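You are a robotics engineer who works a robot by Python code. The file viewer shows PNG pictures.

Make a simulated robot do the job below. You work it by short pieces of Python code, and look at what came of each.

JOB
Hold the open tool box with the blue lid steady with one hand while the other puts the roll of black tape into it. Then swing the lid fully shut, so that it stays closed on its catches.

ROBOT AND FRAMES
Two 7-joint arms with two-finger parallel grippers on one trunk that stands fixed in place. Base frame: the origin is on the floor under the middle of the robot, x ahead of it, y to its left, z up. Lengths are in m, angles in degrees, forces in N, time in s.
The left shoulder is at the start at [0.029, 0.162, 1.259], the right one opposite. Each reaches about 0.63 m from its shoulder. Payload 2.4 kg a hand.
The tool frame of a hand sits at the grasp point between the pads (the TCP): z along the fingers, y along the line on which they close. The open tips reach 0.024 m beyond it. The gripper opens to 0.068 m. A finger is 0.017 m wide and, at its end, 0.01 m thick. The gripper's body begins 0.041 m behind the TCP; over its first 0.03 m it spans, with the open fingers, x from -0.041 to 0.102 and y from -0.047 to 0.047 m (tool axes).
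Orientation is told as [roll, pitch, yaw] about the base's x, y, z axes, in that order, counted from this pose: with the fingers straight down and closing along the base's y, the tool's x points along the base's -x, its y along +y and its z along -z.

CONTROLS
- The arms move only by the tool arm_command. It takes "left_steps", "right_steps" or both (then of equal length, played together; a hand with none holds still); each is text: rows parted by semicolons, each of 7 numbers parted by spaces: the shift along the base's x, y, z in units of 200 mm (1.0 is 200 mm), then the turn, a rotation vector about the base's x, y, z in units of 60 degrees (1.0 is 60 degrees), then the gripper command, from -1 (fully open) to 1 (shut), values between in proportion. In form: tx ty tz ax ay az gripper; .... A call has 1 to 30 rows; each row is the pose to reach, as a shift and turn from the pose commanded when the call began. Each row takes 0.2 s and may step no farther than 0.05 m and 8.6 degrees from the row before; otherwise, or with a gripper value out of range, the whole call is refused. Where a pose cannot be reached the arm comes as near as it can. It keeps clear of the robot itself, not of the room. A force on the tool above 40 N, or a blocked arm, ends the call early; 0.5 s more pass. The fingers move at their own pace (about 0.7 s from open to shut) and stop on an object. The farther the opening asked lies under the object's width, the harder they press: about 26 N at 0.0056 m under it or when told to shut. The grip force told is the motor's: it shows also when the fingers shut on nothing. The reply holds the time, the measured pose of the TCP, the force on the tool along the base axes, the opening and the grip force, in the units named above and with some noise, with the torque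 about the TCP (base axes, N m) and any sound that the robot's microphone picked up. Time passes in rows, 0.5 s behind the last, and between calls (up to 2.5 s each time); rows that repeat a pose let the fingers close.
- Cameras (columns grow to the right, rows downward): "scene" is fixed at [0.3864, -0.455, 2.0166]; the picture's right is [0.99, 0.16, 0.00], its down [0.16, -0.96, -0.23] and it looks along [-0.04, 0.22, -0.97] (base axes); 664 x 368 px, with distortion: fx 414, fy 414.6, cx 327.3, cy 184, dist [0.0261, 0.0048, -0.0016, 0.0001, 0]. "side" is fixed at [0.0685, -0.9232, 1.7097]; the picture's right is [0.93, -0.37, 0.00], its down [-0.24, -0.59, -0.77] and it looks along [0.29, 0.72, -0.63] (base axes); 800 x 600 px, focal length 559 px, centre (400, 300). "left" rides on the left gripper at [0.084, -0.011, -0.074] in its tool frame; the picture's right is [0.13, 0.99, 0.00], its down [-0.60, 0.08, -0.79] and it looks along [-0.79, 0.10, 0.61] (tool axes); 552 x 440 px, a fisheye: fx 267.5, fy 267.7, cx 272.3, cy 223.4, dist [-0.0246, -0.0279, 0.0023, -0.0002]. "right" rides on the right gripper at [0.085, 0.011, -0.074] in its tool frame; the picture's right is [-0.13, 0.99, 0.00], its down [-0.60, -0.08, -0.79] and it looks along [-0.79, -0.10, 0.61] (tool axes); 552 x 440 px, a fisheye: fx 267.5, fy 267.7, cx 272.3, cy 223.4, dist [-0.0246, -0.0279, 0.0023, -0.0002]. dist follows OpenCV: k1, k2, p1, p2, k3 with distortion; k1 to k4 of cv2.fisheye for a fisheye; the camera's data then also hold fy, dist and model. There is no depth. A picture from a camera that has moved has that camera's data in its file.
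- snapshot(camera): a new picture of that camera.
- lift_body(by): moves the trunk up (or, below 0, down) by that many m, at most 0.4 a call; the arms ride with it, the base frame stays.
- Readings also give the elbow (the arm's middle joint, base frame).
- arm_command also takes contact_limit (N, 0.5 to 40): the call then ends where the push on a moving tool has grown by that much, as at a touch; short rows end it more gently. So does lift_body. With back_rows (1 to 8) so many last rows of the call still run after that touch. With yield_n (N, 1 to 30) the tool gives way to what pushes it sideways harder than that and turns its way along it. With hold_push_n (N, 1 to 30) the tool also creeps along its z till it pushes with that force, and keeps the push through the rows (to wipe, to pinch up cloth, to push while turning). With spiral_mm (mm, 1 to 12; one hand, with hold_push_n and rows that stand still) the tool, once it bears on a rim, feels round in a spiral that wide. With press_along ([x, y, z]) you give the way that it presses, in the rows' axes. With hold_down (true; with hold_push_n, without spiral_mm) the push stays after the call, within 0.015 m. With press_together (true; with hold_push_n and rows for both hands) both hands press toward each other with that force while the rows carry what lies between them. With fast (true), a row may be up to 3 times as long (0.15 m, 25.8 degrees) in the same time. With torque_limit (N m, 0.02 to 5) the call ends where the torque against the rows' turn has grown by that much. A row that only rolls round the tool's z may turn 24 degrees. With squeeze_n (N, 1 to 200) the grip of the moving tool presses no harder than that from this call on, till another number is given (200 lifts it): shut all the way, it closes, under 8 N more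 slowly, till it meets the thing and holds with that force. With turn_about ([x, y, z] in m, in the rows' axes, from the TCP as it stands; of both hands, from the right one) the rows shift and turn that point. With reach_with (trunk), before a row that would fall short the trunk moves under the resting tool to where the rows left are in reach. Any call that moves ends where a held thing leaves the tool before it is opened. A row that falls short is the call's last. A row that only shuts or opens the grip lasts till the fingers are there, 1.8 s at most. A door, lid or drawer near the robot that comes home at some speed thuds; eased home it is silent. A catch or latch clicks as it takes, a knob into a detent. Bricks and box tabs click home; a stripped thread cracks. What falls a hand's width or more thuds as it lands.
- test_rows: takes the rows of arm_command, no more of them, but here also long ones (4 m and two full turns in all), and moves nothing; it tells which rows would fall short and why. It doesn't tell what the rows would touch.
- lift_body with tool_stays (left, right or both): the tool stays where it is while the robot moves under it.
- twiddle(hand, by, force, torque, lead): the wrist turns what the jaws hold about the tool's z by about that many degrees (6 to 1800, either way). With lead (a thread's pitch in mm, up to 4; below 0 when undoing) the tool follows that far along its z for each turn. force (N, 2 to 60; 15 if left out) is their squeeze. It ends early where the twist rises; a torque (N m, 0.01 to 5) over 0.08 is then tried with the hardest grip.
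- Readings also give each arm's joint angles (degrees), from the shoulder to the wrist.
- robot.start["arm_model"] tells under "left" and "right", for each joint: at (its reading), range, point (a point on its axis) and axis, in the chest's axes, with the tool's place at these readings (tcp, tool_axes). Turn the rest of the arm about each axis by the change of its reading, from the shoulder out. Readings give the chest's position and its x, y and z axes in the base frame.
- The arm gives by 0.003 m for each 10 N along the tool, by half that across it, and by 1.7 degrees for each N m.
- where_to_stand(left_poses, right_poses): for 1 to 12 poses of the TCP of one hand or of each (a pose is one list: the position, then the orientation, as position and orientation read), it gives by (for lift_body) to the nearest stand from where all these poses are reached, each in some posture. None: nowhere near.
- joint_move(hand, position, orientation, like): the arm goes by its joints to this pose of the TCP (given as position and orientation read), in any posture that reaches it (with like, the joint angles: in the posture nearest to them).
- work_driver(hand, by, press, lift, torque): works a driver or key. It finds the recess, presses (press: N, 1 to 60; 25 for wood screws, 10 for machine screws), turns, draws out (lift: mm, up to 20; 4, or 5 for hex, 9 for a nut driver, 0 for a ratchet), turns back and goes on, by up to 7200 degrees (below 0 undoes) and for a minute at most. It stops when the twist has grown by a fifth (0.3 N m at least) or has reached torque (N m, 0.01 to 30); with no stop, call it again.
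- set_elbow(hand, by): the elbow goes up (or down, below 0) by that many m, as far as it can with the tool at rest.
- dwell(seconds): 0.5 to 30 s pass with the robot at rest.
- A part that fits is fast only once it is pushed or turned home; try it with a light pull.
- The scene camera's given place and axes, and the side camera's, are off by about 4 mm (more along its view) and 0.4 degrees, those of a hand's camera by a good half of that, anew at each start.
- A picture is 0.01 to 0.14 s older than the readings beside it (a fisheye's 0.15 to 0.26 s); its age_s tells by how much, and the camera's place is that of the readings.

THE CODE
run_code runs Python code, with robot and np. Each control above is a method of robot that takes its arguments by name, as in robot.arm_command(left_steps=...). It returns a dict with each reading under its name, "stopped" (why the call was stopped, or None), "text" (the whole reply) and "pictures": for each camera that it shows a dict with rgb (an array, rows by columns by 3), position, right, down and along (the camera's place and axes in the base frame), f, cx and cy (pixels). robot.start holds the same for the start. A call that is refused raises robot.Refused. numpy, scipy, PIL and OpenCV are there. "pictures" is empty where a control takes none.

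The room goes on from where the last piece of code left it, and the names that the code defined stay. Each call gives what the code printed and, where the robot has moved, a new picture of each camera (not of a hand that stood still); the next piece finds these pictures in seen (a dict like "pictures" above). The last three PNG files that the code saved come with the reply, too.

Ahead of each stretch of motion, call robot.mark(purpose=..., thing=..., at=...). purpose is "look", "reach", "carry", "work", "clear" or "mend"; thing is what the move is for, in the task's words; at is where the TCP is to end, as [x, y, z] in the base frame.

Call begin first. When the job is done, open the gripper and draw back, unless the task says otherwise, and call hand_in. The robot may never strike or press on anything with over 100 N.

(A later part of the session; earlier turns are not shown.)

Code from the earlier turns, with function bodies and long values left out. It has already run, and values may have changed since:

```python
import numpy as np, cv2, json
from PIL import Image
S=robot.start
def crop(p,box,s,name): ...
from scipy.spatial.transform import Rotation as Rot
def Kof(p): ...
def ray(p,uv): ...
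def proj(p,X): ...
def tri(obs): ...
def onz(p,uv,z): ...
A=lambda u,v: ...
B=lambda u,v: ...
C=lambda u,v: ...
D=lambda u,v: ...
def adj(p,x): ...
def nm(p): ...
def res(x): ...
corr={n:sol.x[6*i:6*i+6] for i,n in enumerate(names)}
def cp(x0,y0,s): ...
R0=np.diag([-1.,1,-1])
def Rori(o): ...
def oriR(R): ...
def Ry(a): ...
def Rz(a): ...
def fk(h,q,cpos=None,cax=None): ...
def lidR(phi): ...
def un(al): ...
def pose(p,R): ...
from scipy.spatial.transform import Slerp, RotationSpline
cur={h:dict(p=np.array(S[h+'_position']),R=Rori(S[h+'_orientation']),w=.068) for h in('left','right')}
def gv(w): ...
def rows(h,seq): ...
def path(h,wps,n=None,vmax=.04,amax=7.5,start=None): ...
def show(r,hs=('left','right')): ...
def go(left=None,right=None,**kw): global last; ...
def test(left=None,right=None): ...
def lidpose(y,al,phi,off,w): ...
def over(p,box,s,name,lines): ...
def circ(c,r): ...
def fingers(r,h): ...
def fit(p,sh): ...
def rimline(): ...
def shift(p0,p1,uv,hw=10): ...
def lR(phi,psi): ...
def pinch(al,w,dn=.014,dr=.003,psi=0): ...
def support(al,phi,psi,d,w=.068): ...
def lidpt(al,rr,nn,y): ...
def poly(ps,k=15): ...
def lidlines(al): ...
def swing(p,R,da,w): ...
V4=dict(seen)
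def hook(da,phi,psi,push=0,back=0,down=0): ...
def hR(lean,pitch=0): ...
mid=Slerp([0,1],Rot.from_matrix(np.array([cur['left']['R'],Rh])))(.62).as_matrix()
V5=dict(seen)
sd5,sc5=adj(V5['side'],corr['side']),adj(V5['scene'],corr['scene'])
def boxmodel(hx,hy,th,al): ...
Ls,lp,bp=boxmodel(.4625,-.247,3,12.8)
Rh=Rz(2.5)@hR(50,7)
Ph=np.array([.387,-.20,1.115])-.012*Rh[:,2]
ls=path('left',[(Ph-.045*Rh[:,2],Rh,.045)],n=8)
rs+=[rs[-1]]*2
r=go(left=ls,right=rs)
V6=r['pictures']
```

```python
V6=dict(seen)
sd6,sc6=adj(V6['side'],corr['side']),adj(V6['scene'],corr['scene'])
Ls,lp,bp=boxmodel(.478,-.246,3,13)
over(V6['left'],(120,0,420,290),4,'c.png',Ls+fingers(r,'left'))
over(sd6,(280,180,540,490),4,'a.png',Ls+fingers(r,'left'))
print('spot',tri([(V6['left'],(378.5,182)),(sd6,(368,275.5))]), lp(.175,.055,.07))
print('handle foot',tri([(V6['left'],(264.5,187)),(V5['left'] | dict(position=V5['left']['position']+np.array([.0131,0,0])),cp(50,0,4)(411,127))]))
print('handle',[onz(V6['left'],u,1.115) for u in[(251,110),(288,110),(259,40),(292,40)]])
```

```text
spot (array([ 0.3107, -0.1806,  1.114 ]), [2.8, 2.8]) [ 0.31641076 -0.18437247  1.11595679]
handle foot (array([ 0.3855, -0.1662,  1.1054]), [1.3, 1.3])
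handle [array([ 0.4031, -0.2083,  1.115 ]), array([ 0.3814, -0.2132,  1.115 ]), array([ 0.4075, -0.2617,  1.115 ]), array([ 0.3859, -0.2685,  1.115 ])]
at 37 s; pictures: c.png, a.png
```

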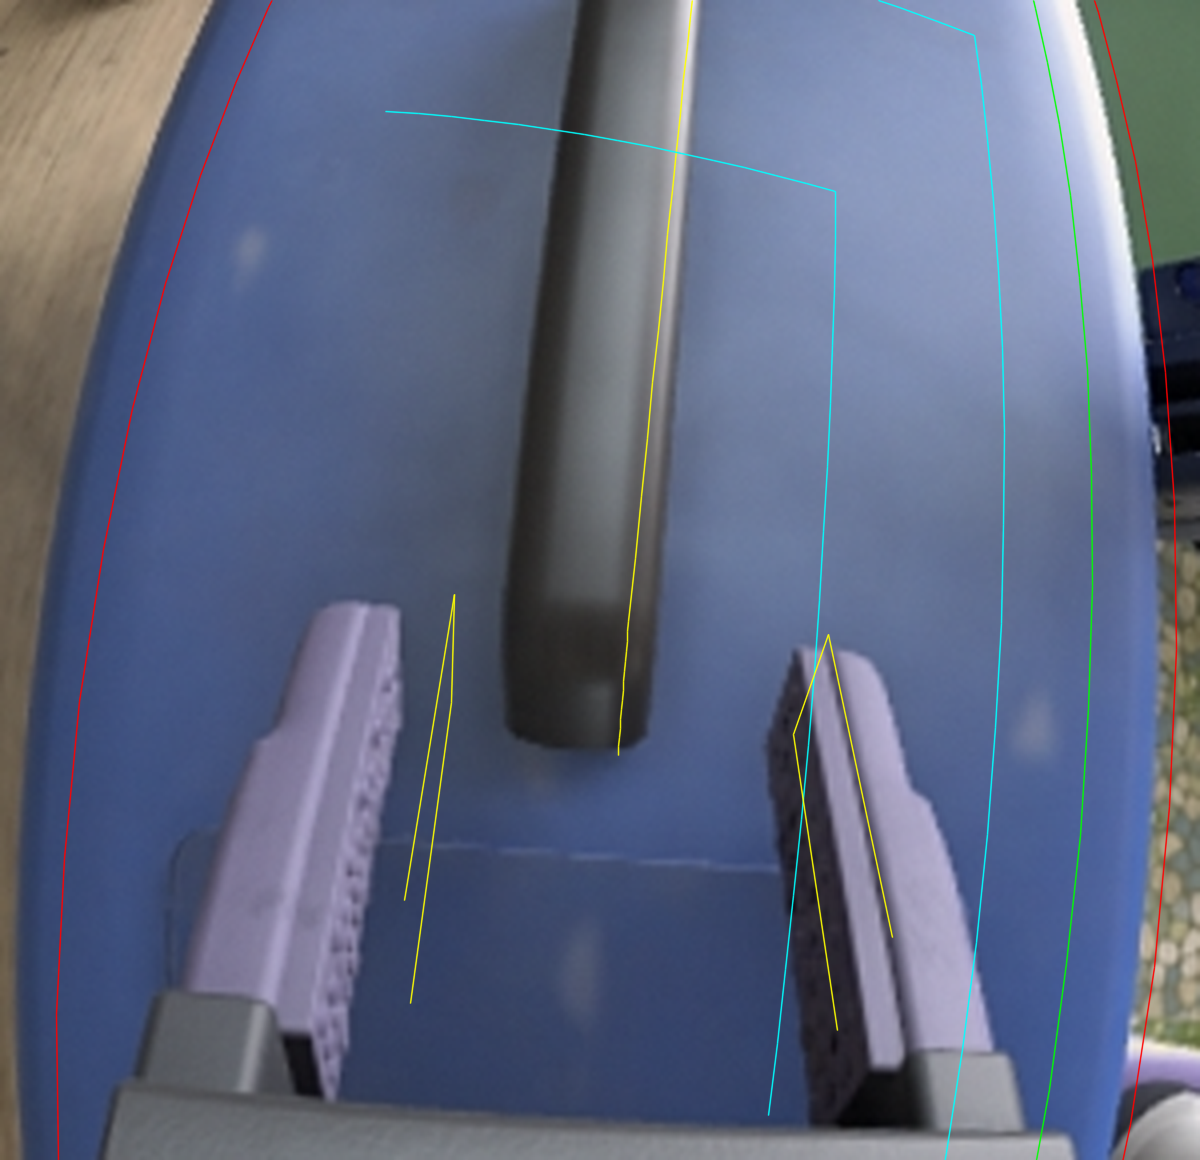

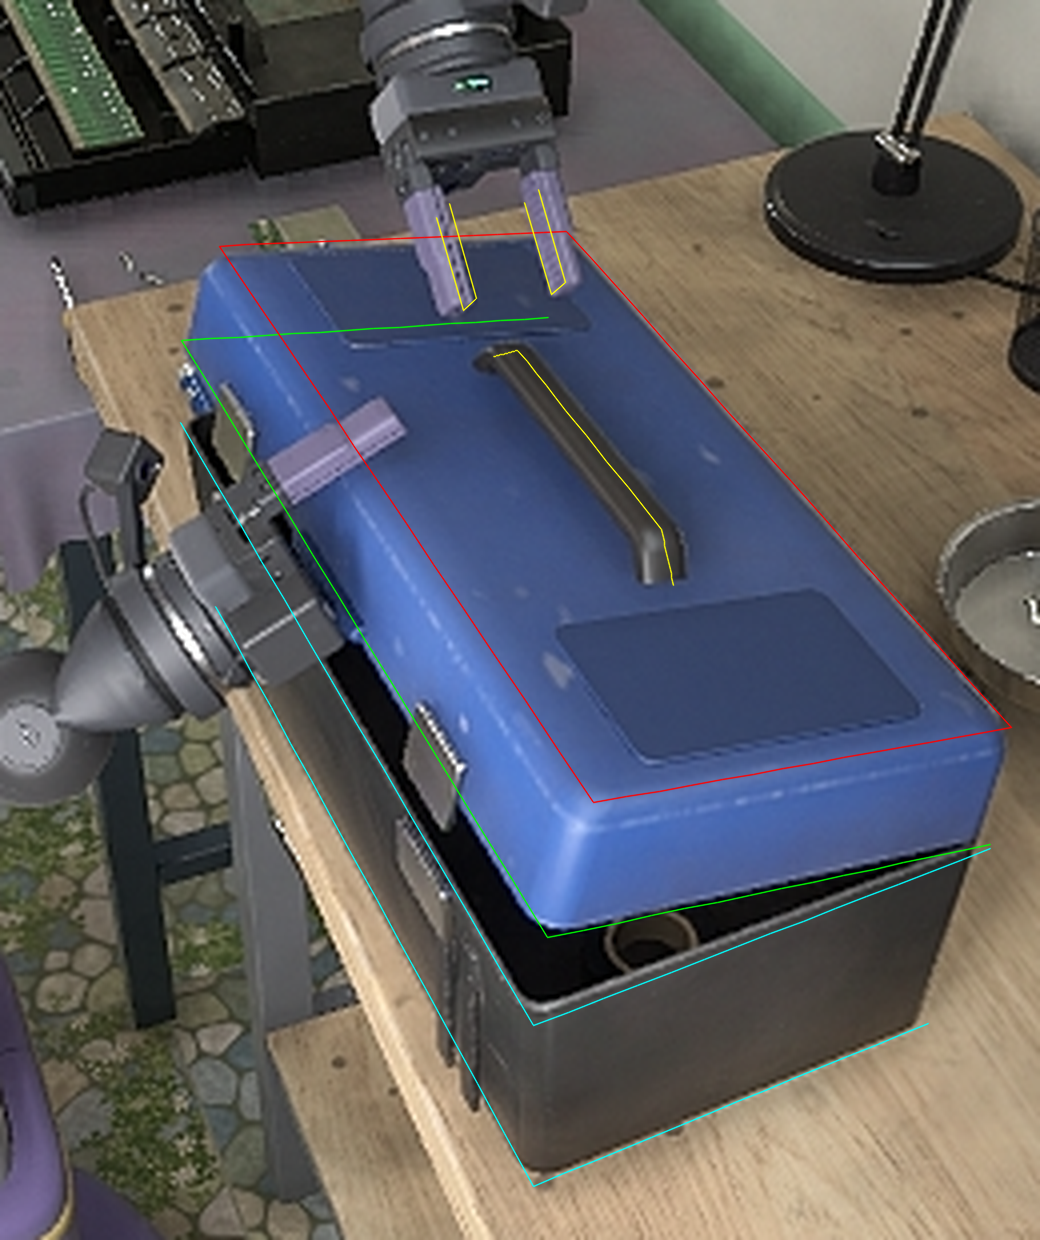

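```python
def toolcam(h):
    c=dict(S['pictures'][h]);p0=np.array(S[h+'_position']);Rr=Rori(S[h+'_orientation'])
    c['position']=np.array([.084,-.011,-.074]) if h=='left' else np.array([.085,.011,-.074])
    for k in('right','down','along'):c[k]=Rr.T@c[k]
    return c
tc=toolcam('left');w=r['left_opening']
f=cp(120,0,4)
pr=proj(tc,[[.0085,-w/2,.024],[.0085,w/2,.024]]);ob=np.array([f(399,604),f(797,649)]);sh=(ob-pr).mean(0);print(pr,ob,sh)
pl=np.array(r['left_position']);Rl=Rori(r['left_orientation'])
wc=dict(tc);wc['position']=pl+Rl@tc['position']
for k in('right','down','along'):wc[k]=Rl@tc[k]
print(wc['position'],V6['left']['position'],wc['along'],V6['left']['along'])
print('handle',[onz(wc,np.array(u)-sh,1.115) for u in[(251,110),(288,110),(259,40),(292,40)]])
```

```text
[[227.07959535 151.72726869]
 [320.98414982 161.49629501]] [[219.375 150.625]
 [318.875 161.875]] [-4.90687258 -0.36178185]
[ 0.40979834 -0.15164738  1.26311751] [ 0.4122 -0.1499  1.263 ] [-0.21065108  0.02968121 -0.97711214] [-0.2088  0.0333 -0.9774]
handle [array([ 0.3978, -0.2109,  1.115 ]), array([ 0.3759, -0.2162,  1.115 ]), array([ 0.402 , -0.2648,  1.115 ]), array([ 0.3803, -0.2721,  1.115 ])]
at 37 s; pictures: none, as the robot has not moved
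```

```python
Rh=Rz(3.3)@hR(50,9)
Ph=np.array([.3885,-.201,1.114])-.012*Rh[:,2]
r=go(left=path('left',[(Ph,Rh,.045)],n=4),contact_limit=6)
if not r['stopped']:
    r=go(left=[(Ph,Rh,0)]*2,squeeze_n=20)
print(Ph,oriR(Rh))
```

```text
time_s: 39.0
left_position: [0.3878, -0.1896, 1.1237]
left_orientation: [11.9, 48.9, 103.4]
left_force: [0.0, 0.1, 0.1]
left_ft_torque: [0.02, 0.01, -0.01]
left_opening: 0.0441
left_grasp_force: 0.0
left_joint angles: [97.1, -4.0, -106.3, 60.1, 140.8, -38.5, 138.2]
left_elbow: [0.2662, 0.1201, 1.2706]
right_position: [0.2946, -0.2596, 1.115]
right_orientation: [112.1, -0.6, -87.4]
right_force: [-3.6, 0.6, -2.2]
right_ft_torque: [-0.01, 0.1, -0.02]
right_opening: 0.068
right_grasp_force: 0.2
right_joint angles: [-31.5, 10.4, 21.5, 126.9, -18.6, 19.8, 131.5]
right_elbow: [-0.0794, -0.2149, 1.0474]
left joints allow a turn about the tool's z of: [320.0, -40.0]
trunk travel left (down, up): [-0.473, 0.377]
chest position: [0.0123, -0.0022, 1.2598]
chest axes: [[0.9992, 0.0001, -0.04], [0.0, 1.0, 0.0018], [0.04, -0.0018, 0.9992]]
time_s: 40.3
left_position: [0.387, -0.1893, 1.1238]
left_orientation: [12.3, 49.0, 103.5]
left_force: [-3.3, -1.0, 2.6]
left_mean force: [-1.91, -0.33, 1.34]
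left_ft_torque: [-0.17, 0.09, -0.3]
left_opening: 0.0228
left_grasp_force: 18.4
left_joint angles: [96.9, -4.1, -106.1, 60.0, 140.8, -38.8, 138.2]
left_elbow: [0.2662, 0.1201, 1.2706]
right_position: [0.2935, -0.258, 1.1163]
right_orientation: [112.4, -0.7, -87.3]
right_force: [0.1, -0.2, -3.3]
right_mean force: [-2.11, 0.75, -2.06]
right_ft_torque: [0.03, -0.09, 0.01]
right_opening: 0.068
right_grasp_force: 0.1
right_joint angles: [-31.0, 10.4, 21.4, 126.5, -18.6, 20.0, 131.4]
right_elbow: [-0.0775, -0.2165, 1.0493]
left joints allow a turn about the tool's z of: [320.0, -40.0]
trunk travel left (down, up): [-0.473, 0.377]
chest position: [0.0119, -0.0024, 1.2598]
chest axes: [[0.9992, 0.0, -0.0397], [0.0001, 1.0, 0.002], [0.0397, -0.002, 0.9992]]
[ 0.38917549 -0.19175325  1.12161849] [ 13.84208026  49.16652488 103.8604934 ]
at 40 s; pictures: scene, left, side
```

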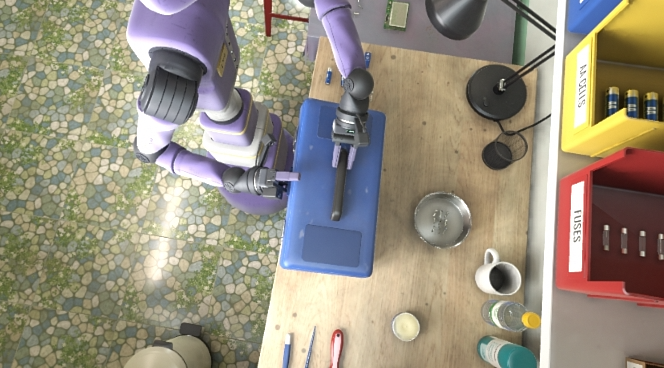

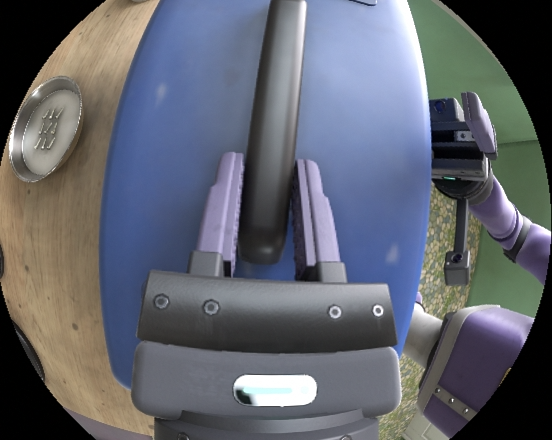

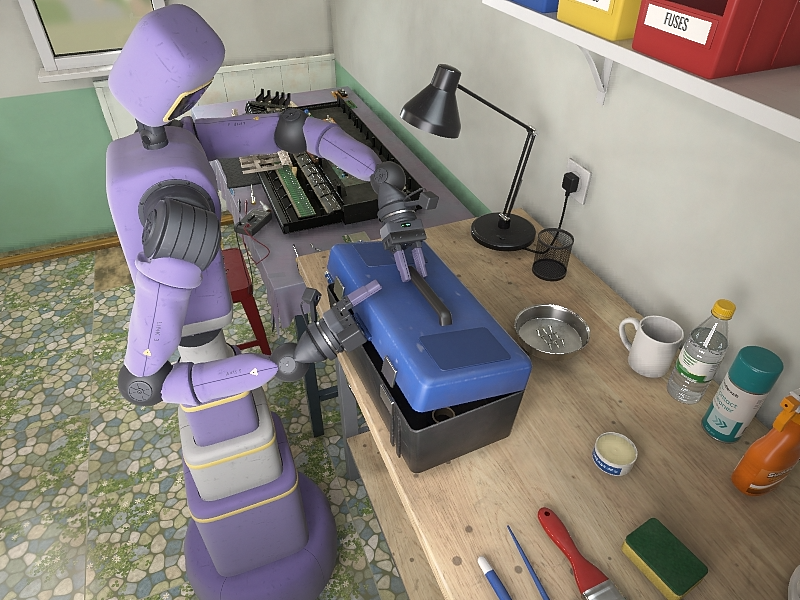

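```python
c=dict(cur['right']);zt=c['R'][:,2];pd=c['p']+[-.001,0,-.011]
rest=(np.array([.19,-.31,1.085]),lR(5,22),.068)
test(right=[(pd,c['R'],.068),(pd-.085*zt,lR(20,6),.068),rest])
robot.mark(purpose='clear',thing='blue lid (right finger out from under its rim)',at=rest[0].tolist())
r=go(right=[((c['p']+pd)/2,c['R'],.068),(pd,c['R'],.068),(pd-.012*zt,c['R'],.068)],contact_limit=8)
if not r['stopped'] and np.linalg.norm(r['right_force'])<2.2:
    r=go(right=path('right',[(pd-.085*zt,lR(20,6),.068),rest],vmax=.025,amax=6))
```

```text
every row is in reach
time_s: 42.3
left_position: [0.3864, -0.1893, 1.1215]
left_orientation: [12.0, 48.6, 103.1]
left_force: [-2.6, -0.9, -0.1]
left_ft_torque: [0.07, 0.0, -0.36]
left_opening: 0.0222
left_grasp_force: 17.2
left_joint angles: [96.9, -4.3, -106.2, 59.8, 140.7, -39.2, 138.0]
left_elbow: [0.2665, 0.119, 1.2701]
right_position: [0.2837, -0.2587, 1.0995]
right_orientation: [112.4, -0.7, -87.3]
right_force: [0.0, 0.6, 0.7]
right_ft_torque: [-0.01, 0.03, 0.0]
right_opening: 0.068
right_grasp_force: 0.0
right_joint angles: [-33.1, 8.0, 21.9, 124.4, -18.1, 25.0, 129.7]
right_elbow: [-0.0875, -0.2074, 1.0511]
right joints allow a turn about the tool's z of: [120.0, -90.0]
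trunk travel left (down, up): [-0.473, 0.377]
chest position: [0.0125, -0.0024, 1.2598]
chest axes: [[0.9992, 0.0, -0.0401], [0.0, 1.0, 0.002], [0.0401, -0.002, 0.9992]]
time_s: 44.4
left_position: [0.3866, -0.1892, 1.1216]
left_orientation: [12.3, 48.8, 103.0]
left_force: [-3.2, -0.3, 0.3]
left_ft_torque: [0.0, 0.05, -0.49]
left_opening: 0.0222
left_grasp_force: 16.9
left_joint angles: [96.4, -4.1, -105.9, 59.4, 140.8, -39.4, 137.4]
left_elbow: [0.2666, 0.1209, 1.269]
right_position: [0.1885, -0.3106, 1.0857]
right_orientation: [94.9, -1.8, -68.6]
right_force: [-0.2, -0.4, 0.5]
right_ft_torque: [-0.01, -0.04, 0.01]
right_opening: 0.068
right_grasp_force: 0.1
right_joint angles: [-64.5, 26.2, 41.6, 119.2, -11.6, 46.4, 146.0]
right_elbow: [-0.1527, -0.2823, 1.1591]
right joints allow a turn about the tool's z of: [30.0, -360.0]
trunk travel left (down, up): [-0.473, 0.377]
chest position: [0.0114, -0.0037, 1.2614]
chest axes: [[0.9992, 0.0001, -0.0391], [0.0, 1.0, 0.0029], [0.0391, -0.0029, 0.9992]]
at 44 s; pictures: scene, right, side
```

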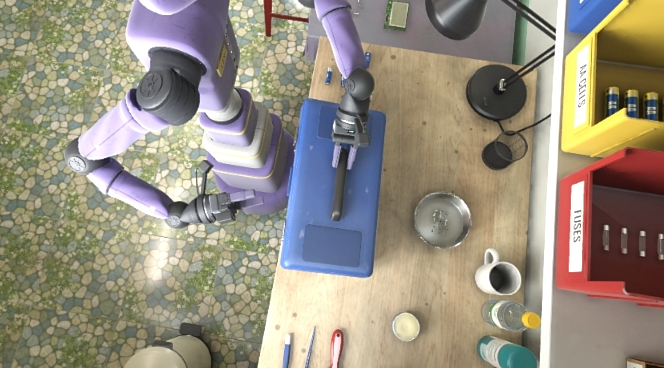

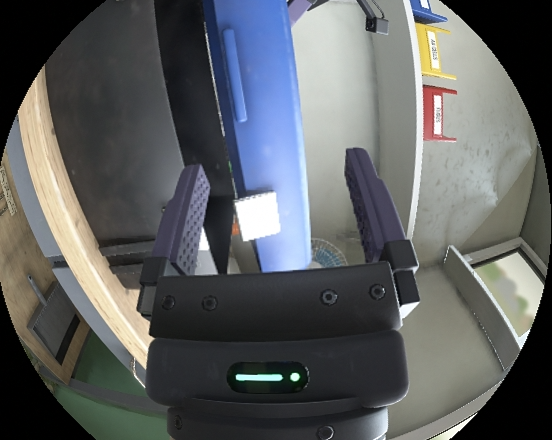

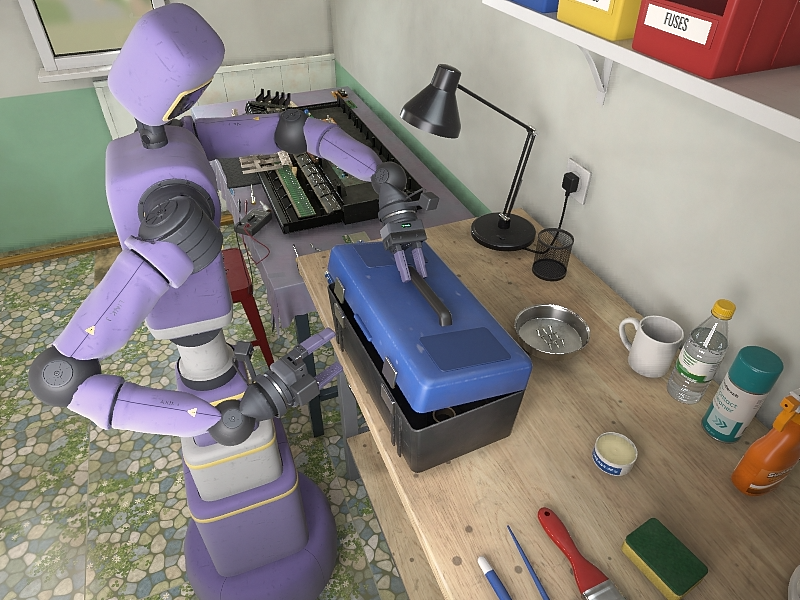

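```python
c=dict(cur['left']);Hl=np.array([.3885,-.201,1.114])+Rz(4)@np.array([.0905,0,-.092]);ax=Rz(4)@np.array([0,1,0])
def lsw(da,dz=0):
    Q=Rot.from_rotvec(-ax*np.radians(da)).as_matrix();return (Hl+Q@(c['p']-Hl)+[0,0,-dz],Q@c['R'],0)
seq=[lsw(x) for x in(1.5,3.7,5.9,8,9.8,11.2,12.3,13.2)]+[lsw(13.4,z) for z in(.0015,.003,.0045,.006,.0075)]
robot.mark(purpose='work',thing='blue lid (shut it and press it onto its catches)',at=lsw(13.4)[0].round(3).tolist())
r=go(left=seq,contact_limit=22)
print(lsw(13.4)[0])
```

```text
time_s: 47.6
left_position: [0.3683, -0.1903, 1.1036]
left_orientation: [-8.5, 49.7, 87.5]
left_force: [3.1, 1.3, -1.8]
left_ft_torque: [-0.05, 0.18, -0.32]
left_opening: 0.0224
left_grasp_force: 17.2
left_joint angles: [103.6, -2.9, -118.1, 77.8, 130.4, -16.2, 146.9]
left_elbow: [0.2654, 0.1264, 1.2937]
right_position: [0.189, -0.3108, 1.086]
right_orientation: [95.1, -1.8, -68.6]
right_force: [-0.9, 0.2, 0.1]
right_ft_torque: [-0.01, -0.04, -0.02]
right_opening: 0.068
right_grasp_force: 0.0
right_joint angles: [-64.6, 26.1, 41.9, 119.0, -11.4, 46.8, 146.0]
right_elbow: [-0.1527, -0.2823, 1.1591]
left joints allow a turn about the tool's z of: [330.0, -50.0]
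trunk travel left (down, up): [-0.473, 0.376]
chest position: [0.0139, -0.0028, 1.2602]
chest axes: [[0.9992, 0.0003, -0.0406], [-0.0002, 1.0, 0.002], [0.0406, -0.002, 0.9992]]
heard: click
stopped in row 13 (left hand): the force on the tool changed by as much as was asked; the commanded pose now lies on the row's line, as far along as the tool got
[ 0.36856732 -0.19319431  1.09823892]
at 48 s; pictures: scene, left, side
```

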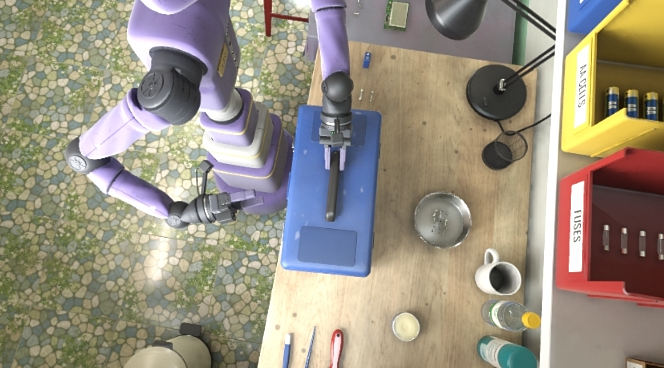

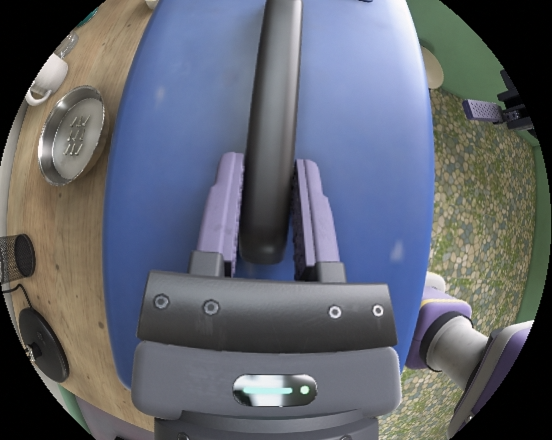

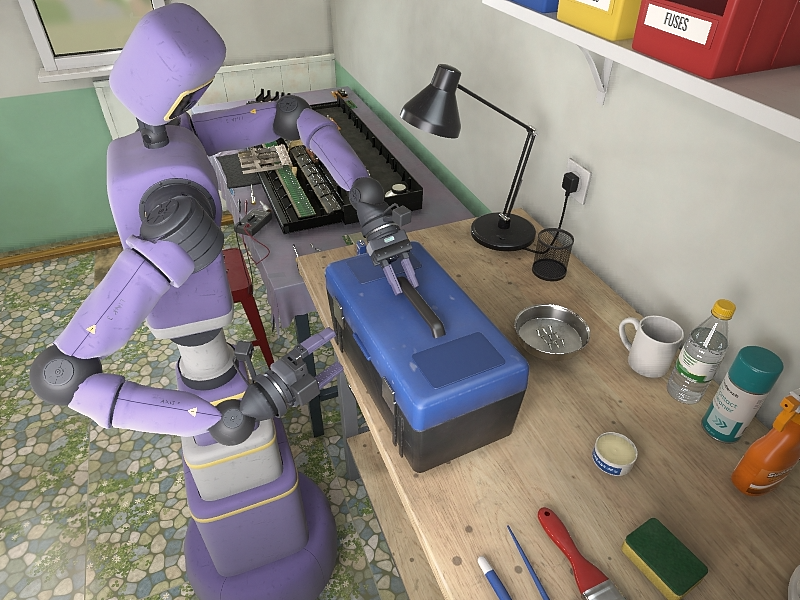

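```python
V7=dict(seen);V7['right']=robot.snapshot(camera='right')['pictures']['right']
over(V7['right'],(100,0,330,280),4,'a.png',[])
im=np.array(Image.open('a.png')).astype(float);Image.fromarray(np.clip(255*(im/255)**.7,0,255).astype(np.uint8)).save('a.png')
over(V7['side'],(360,340,540,480),6,'b.png',[])
```

```text
at 48 s; pictures: a.png, b.png
```

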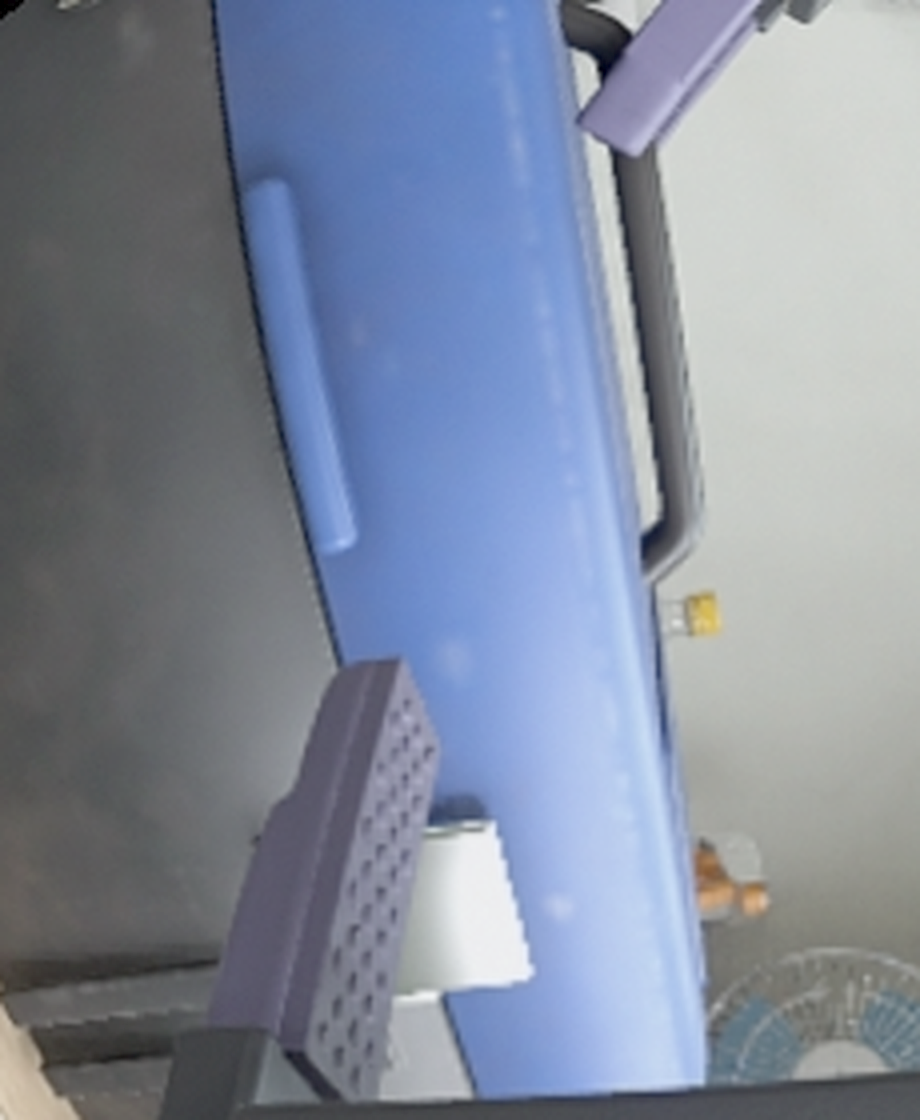

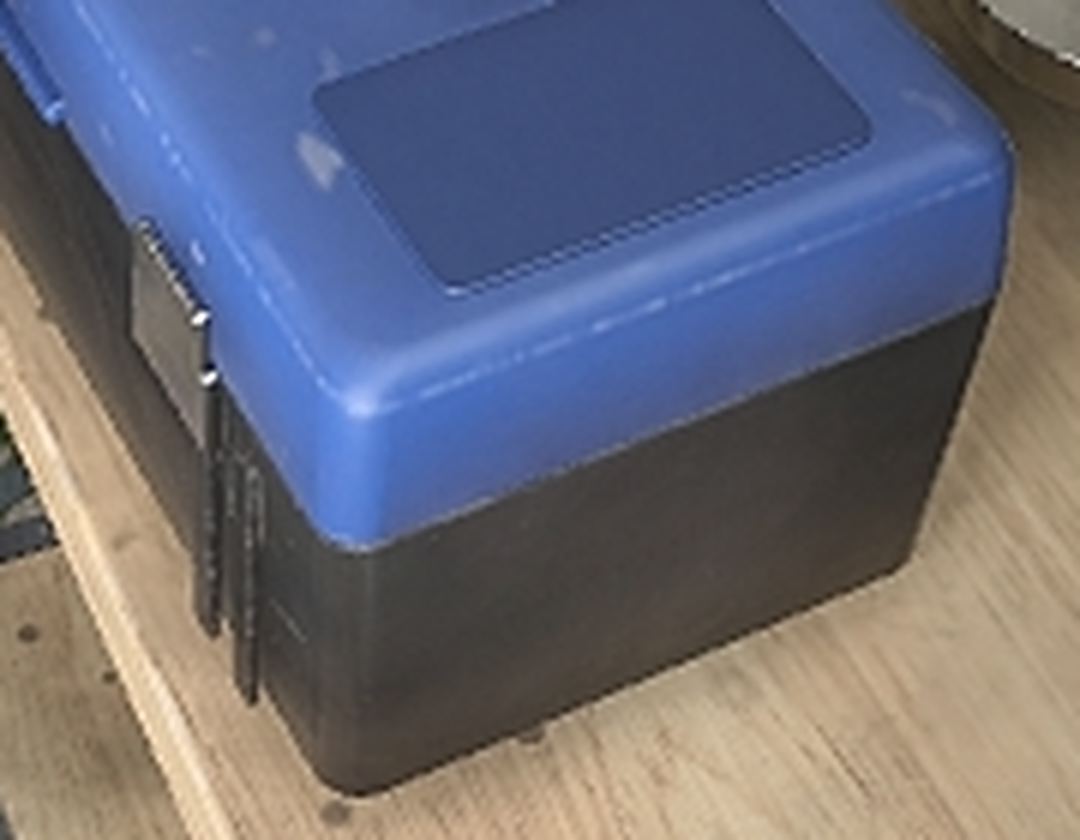

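```python
c=dict(cur['left'])
endR=Slerp([0,1],Rot.from_matrix(np.array([c['R'],R0])))(.3).as_matrix();endp=np.array([.30,.0,1.2])
robot.mark(purpose='clear',thing='handle of the blue lid',at=endp.tolist())
r=go(left=[(c['p'],c['R'],.045)])
assert r['left_opening']>.04
r=go(left=path('left',[(c['p']-.05*c['R'][:,2],c['R'],.05),(endp,endR,.068)]))
```

```text
time_s: 48.3
left_position: [0.3674, -0.1907, 1.1049]
left_orientation: [-8.7, 49.4, 88.0]
left_force: [0.5, -0.2, 3.1]
left_mean force: [1.0, 0.49, 0.52]
left_ft_torque: [-0.06, 0.07, 0.02]
left_opening: 0.0451
left_grasp_force: 0.1
left_joint angles: [104.9, -3.3, -119.4, 78.6, 130.5, -15.1, 148.8]
left_elbow: [0.2625, 0.124, 1.2985]
right_position: [0.1883, -0.311, 1.086]
right_orientation: [95.1, -1.8, -68.7]
right_force: [0.4, -0.5, 0.0]
right_mean force: [0.06, 0.07, -0.19]
right_ft_torque: [0.02, 0.01, 0.01]
right_opening: 0.068
right_grasp_force: 0.1
right_joint angles: [-64.5, 26.2, 41.8, 119.0, -11.5, 46.6, 146.0]
right_elbow: [-0.1527, -0.2823, 1.1591]
left joints allow a turn about the tool's z of: [330.0, -50.0]
trunk travel left (down, up): [-0.473, 0.376]
chest position: [0.0122, -0.0028, 1.2599]
chest axes: [[0.9992, 0.0, -0.0392], [0.0001, 1.0, 0.0022], [0.0392, -0.0022, 0.9992]]
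time_s: 50.3
left_position: [0.2972, -0.0011, 1.1994]
left_orientation: [-16.1, 33.8, 57.2]
left_force: [-0.9, -0.8, 0.6]
left_ft_torque: [-0.02, -0.02, 0.0]
left_opening: 0.0664
left_grasp_force: 0.1
left_joint angles: [123.1, 40.3, -109.6, 115.5, 131.8, -49.2, 122.9]
left_elbow: [0.2045, 0.2957, 1.3561]
right_position: [0.1889, -0.3111, 1.0859]
right_orientation: [95.0, -1.7, -68.6]
right_force: [-0.3, -0.5, 0.0]
right_ft_torque: [-0.01, -0.02, -0.01]
right_opening: 0.068
right_grasp_force: 0.0
right_joint angles: [-64.3, 26.4, 41.8, 118.6, -11.4, 46.7, 146.1]
right_elbow: [-0.1521, -0.2822, 1.1617]
left joints allow a turn about the tool's z of: [310.0, -70.0]
trunk travel left (down, up): [-0.473, 0.376]
chest position: [0.0122, -0.001, 1.2606]
chest axes: [[0.9992, 0.0001, -0.0393], [0.0, 1.0, 0.0012], [0.0393, -0.0012, 0.9992]]
at 50 s; pictures: scene, left, side
```

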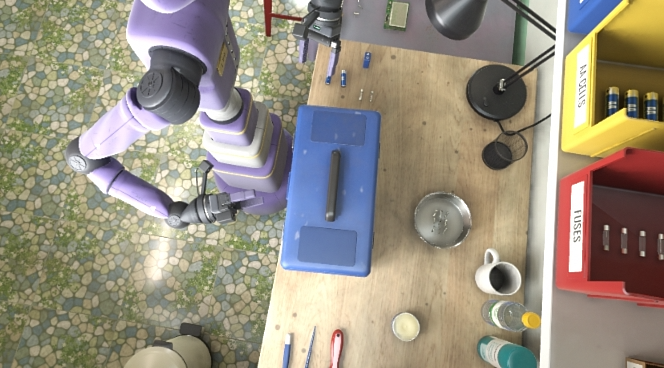

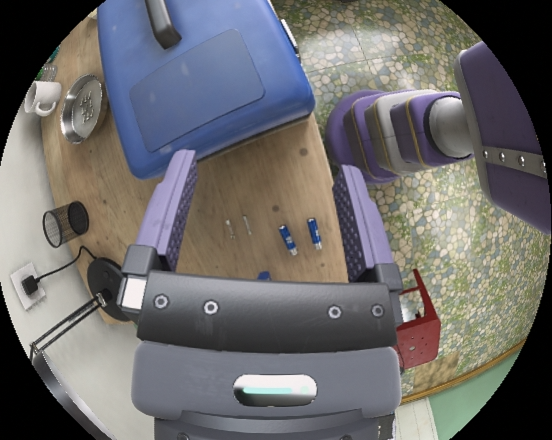

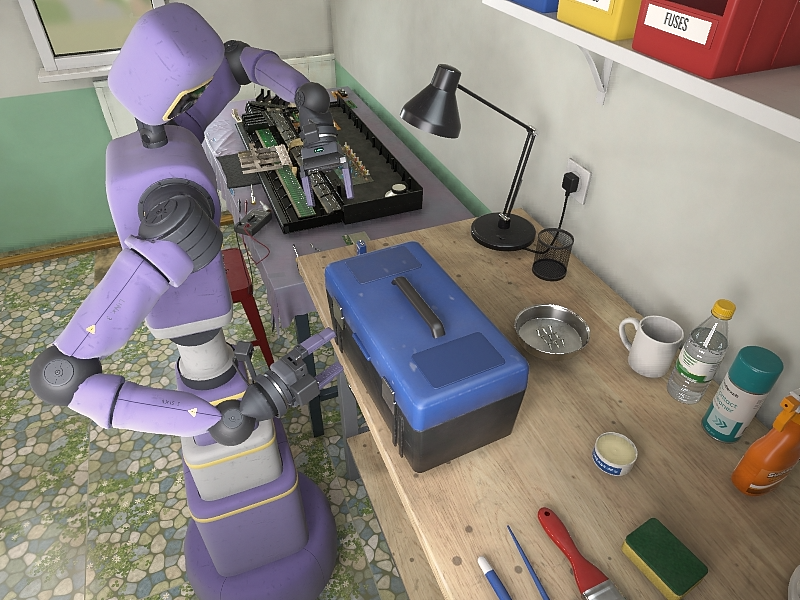

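```python
V8=dict(seen);V8['right']=robot.snapshot(camera='right')['pictures']['right']
ims=[Image.fromarray(v['right']['rgb']).crop((135,0,205,170)).resize((490,1190),Image.LANCZOS) for v in(V7,V8)]
o=Image.new('RGB',(980,1190));o.paste(ims[0],(0,0));o.paste(ims[1],(490,0));o.save('a.png')
over(V8['side'],(300,225,550,485),4,'b.png',[])
d=np.abs(V8['side']['rgb'].astype(int)-S['pictures']['side']['rgb'].astype(int)).max(2)
Image.fromarray(np.clip(d*3,0,255).astype(np.uint8)).save('c.png')
for uv in[(413,357),(435,387),(504,362),(411,366),(420,470),(510,434)]: print(uv,shift(V7['side'],V8['side'],uv,6))
```

```text
(413, 357) [-0.09  0.14]
(435, 387) [-0.   -0.02]
(504, 362) [-0.22 -0.06]
(411, 366) [-0.12  0.1 ]
(420, 470) [-0.03  0.1 ]
(510, 434) [-0.24 -0.07]
at 50 s; pictures: a.png, b.png, c.png
```

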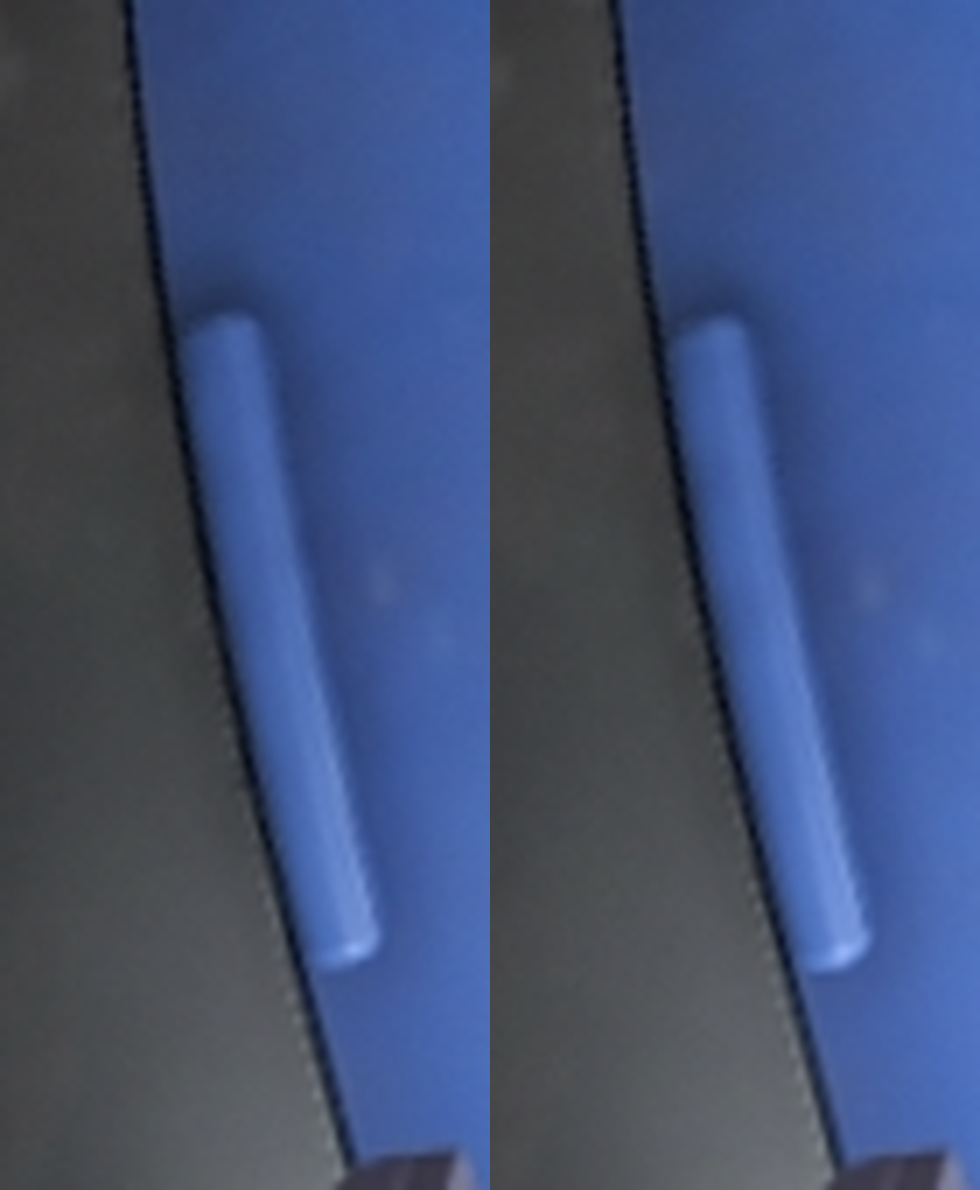

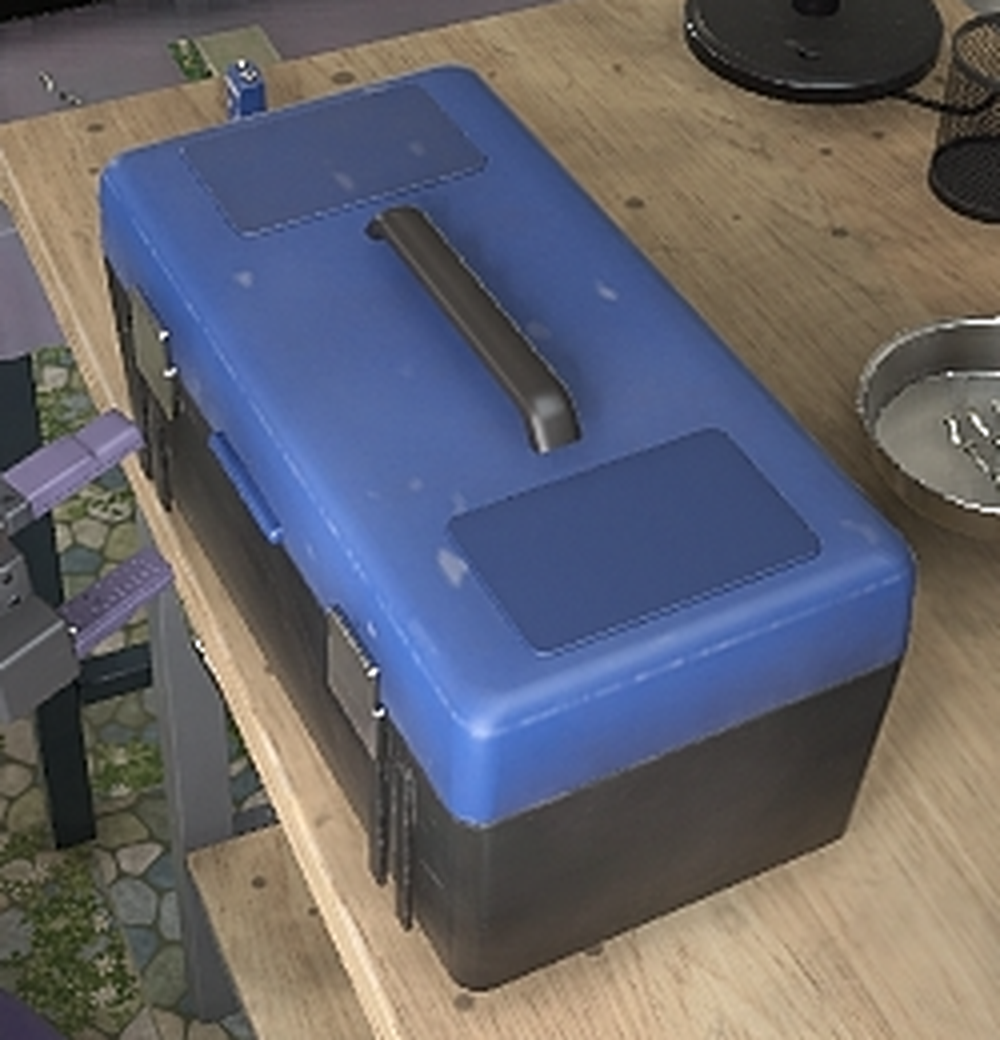

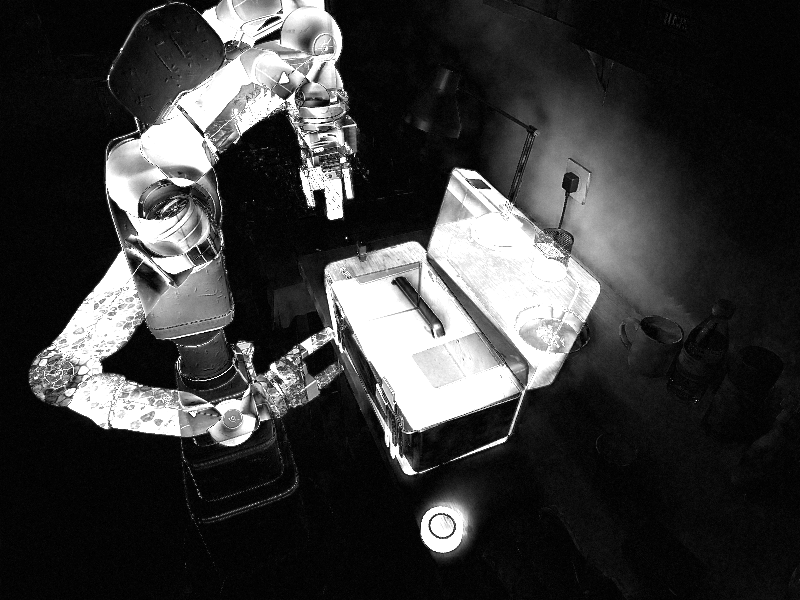

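```python
end=(np.array([.15,-.39,1.10]),lR(-5,22),.068)
seq=path('right',[end],vmax=.03)
t=robot.test_rows(right_steps=rows('right',seq))['text'];print(t)
if t.startswith('every'):
    robot.mark(purpose='clear',thing='tool box',at=end[0].tolist())
    r=go(right=seq)
```

```text
every row is in reach
time_s: 51.5
left_position: [0.2971, -0.0009, 1.1994]
left_orientation: [-16.1, 33.8, 57.2]
left_force: [0.5, -0.5, 0.2]
left_ft_torque: [-0.01, 0.0, 0.01]
left_opening: 0.0664
left_grasp_force: 0.1
left_joint angles: [123.0, 40.4, -109.6, 115.4, 131.8, -49.3, 122.6]
left_elbow: [0.2061, 0.2985, 1.3543]
right_position: [0.1487, -0.3908, 1.0998]
right_orientation: [85.6, 1.9, -68.6]
right_force: [-0.1, -1.1, -0.4]
right_ft_torque: [-0.04, -0.01, 0.02]
right_opening: 0.068
right_grasp_force: 0.1
right_joint angles: [-66.7, 27.8, 60.2, 104.1, -21.2, 61.8, 169.0]
right_elbow: [-0.1547, -0.2952, 1.1763]
right joints allow a turn about the tool's z of: [0.0, -360.0]
trunk travel left (down, up): [-0.473, 0.376]
chest position: [0.0119, -0.0013, 1.2608]
chest axes: [[0.9992, 0.0, -0.039], [0.0, 1.0, 0.0015], [0.039, -0.0015, 0.9992]]
at 51 s; pictures: scene, right, side
```

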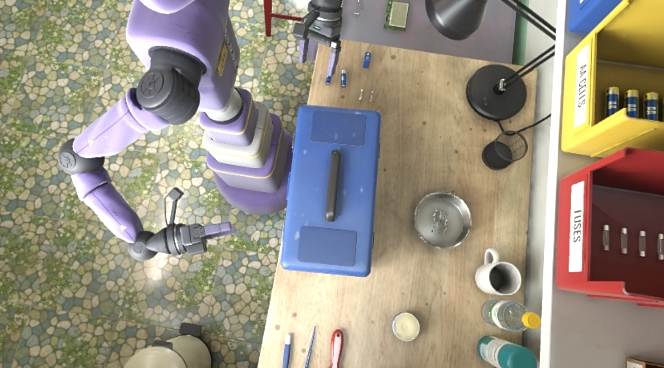

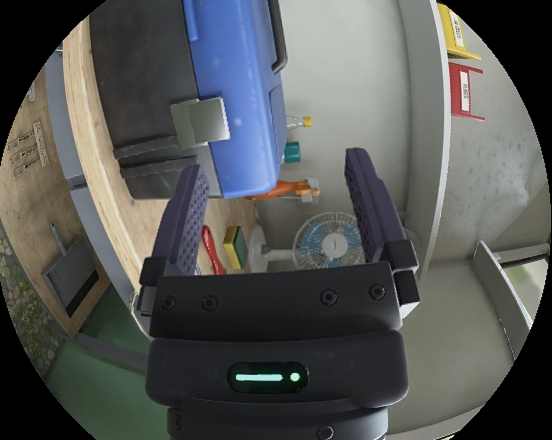

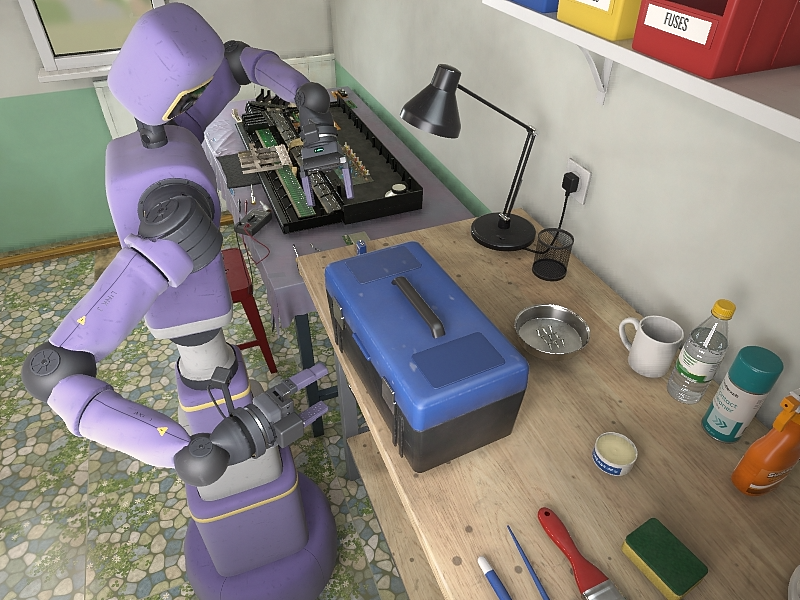

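Request:
hand_in()

```text
Handed in.
```

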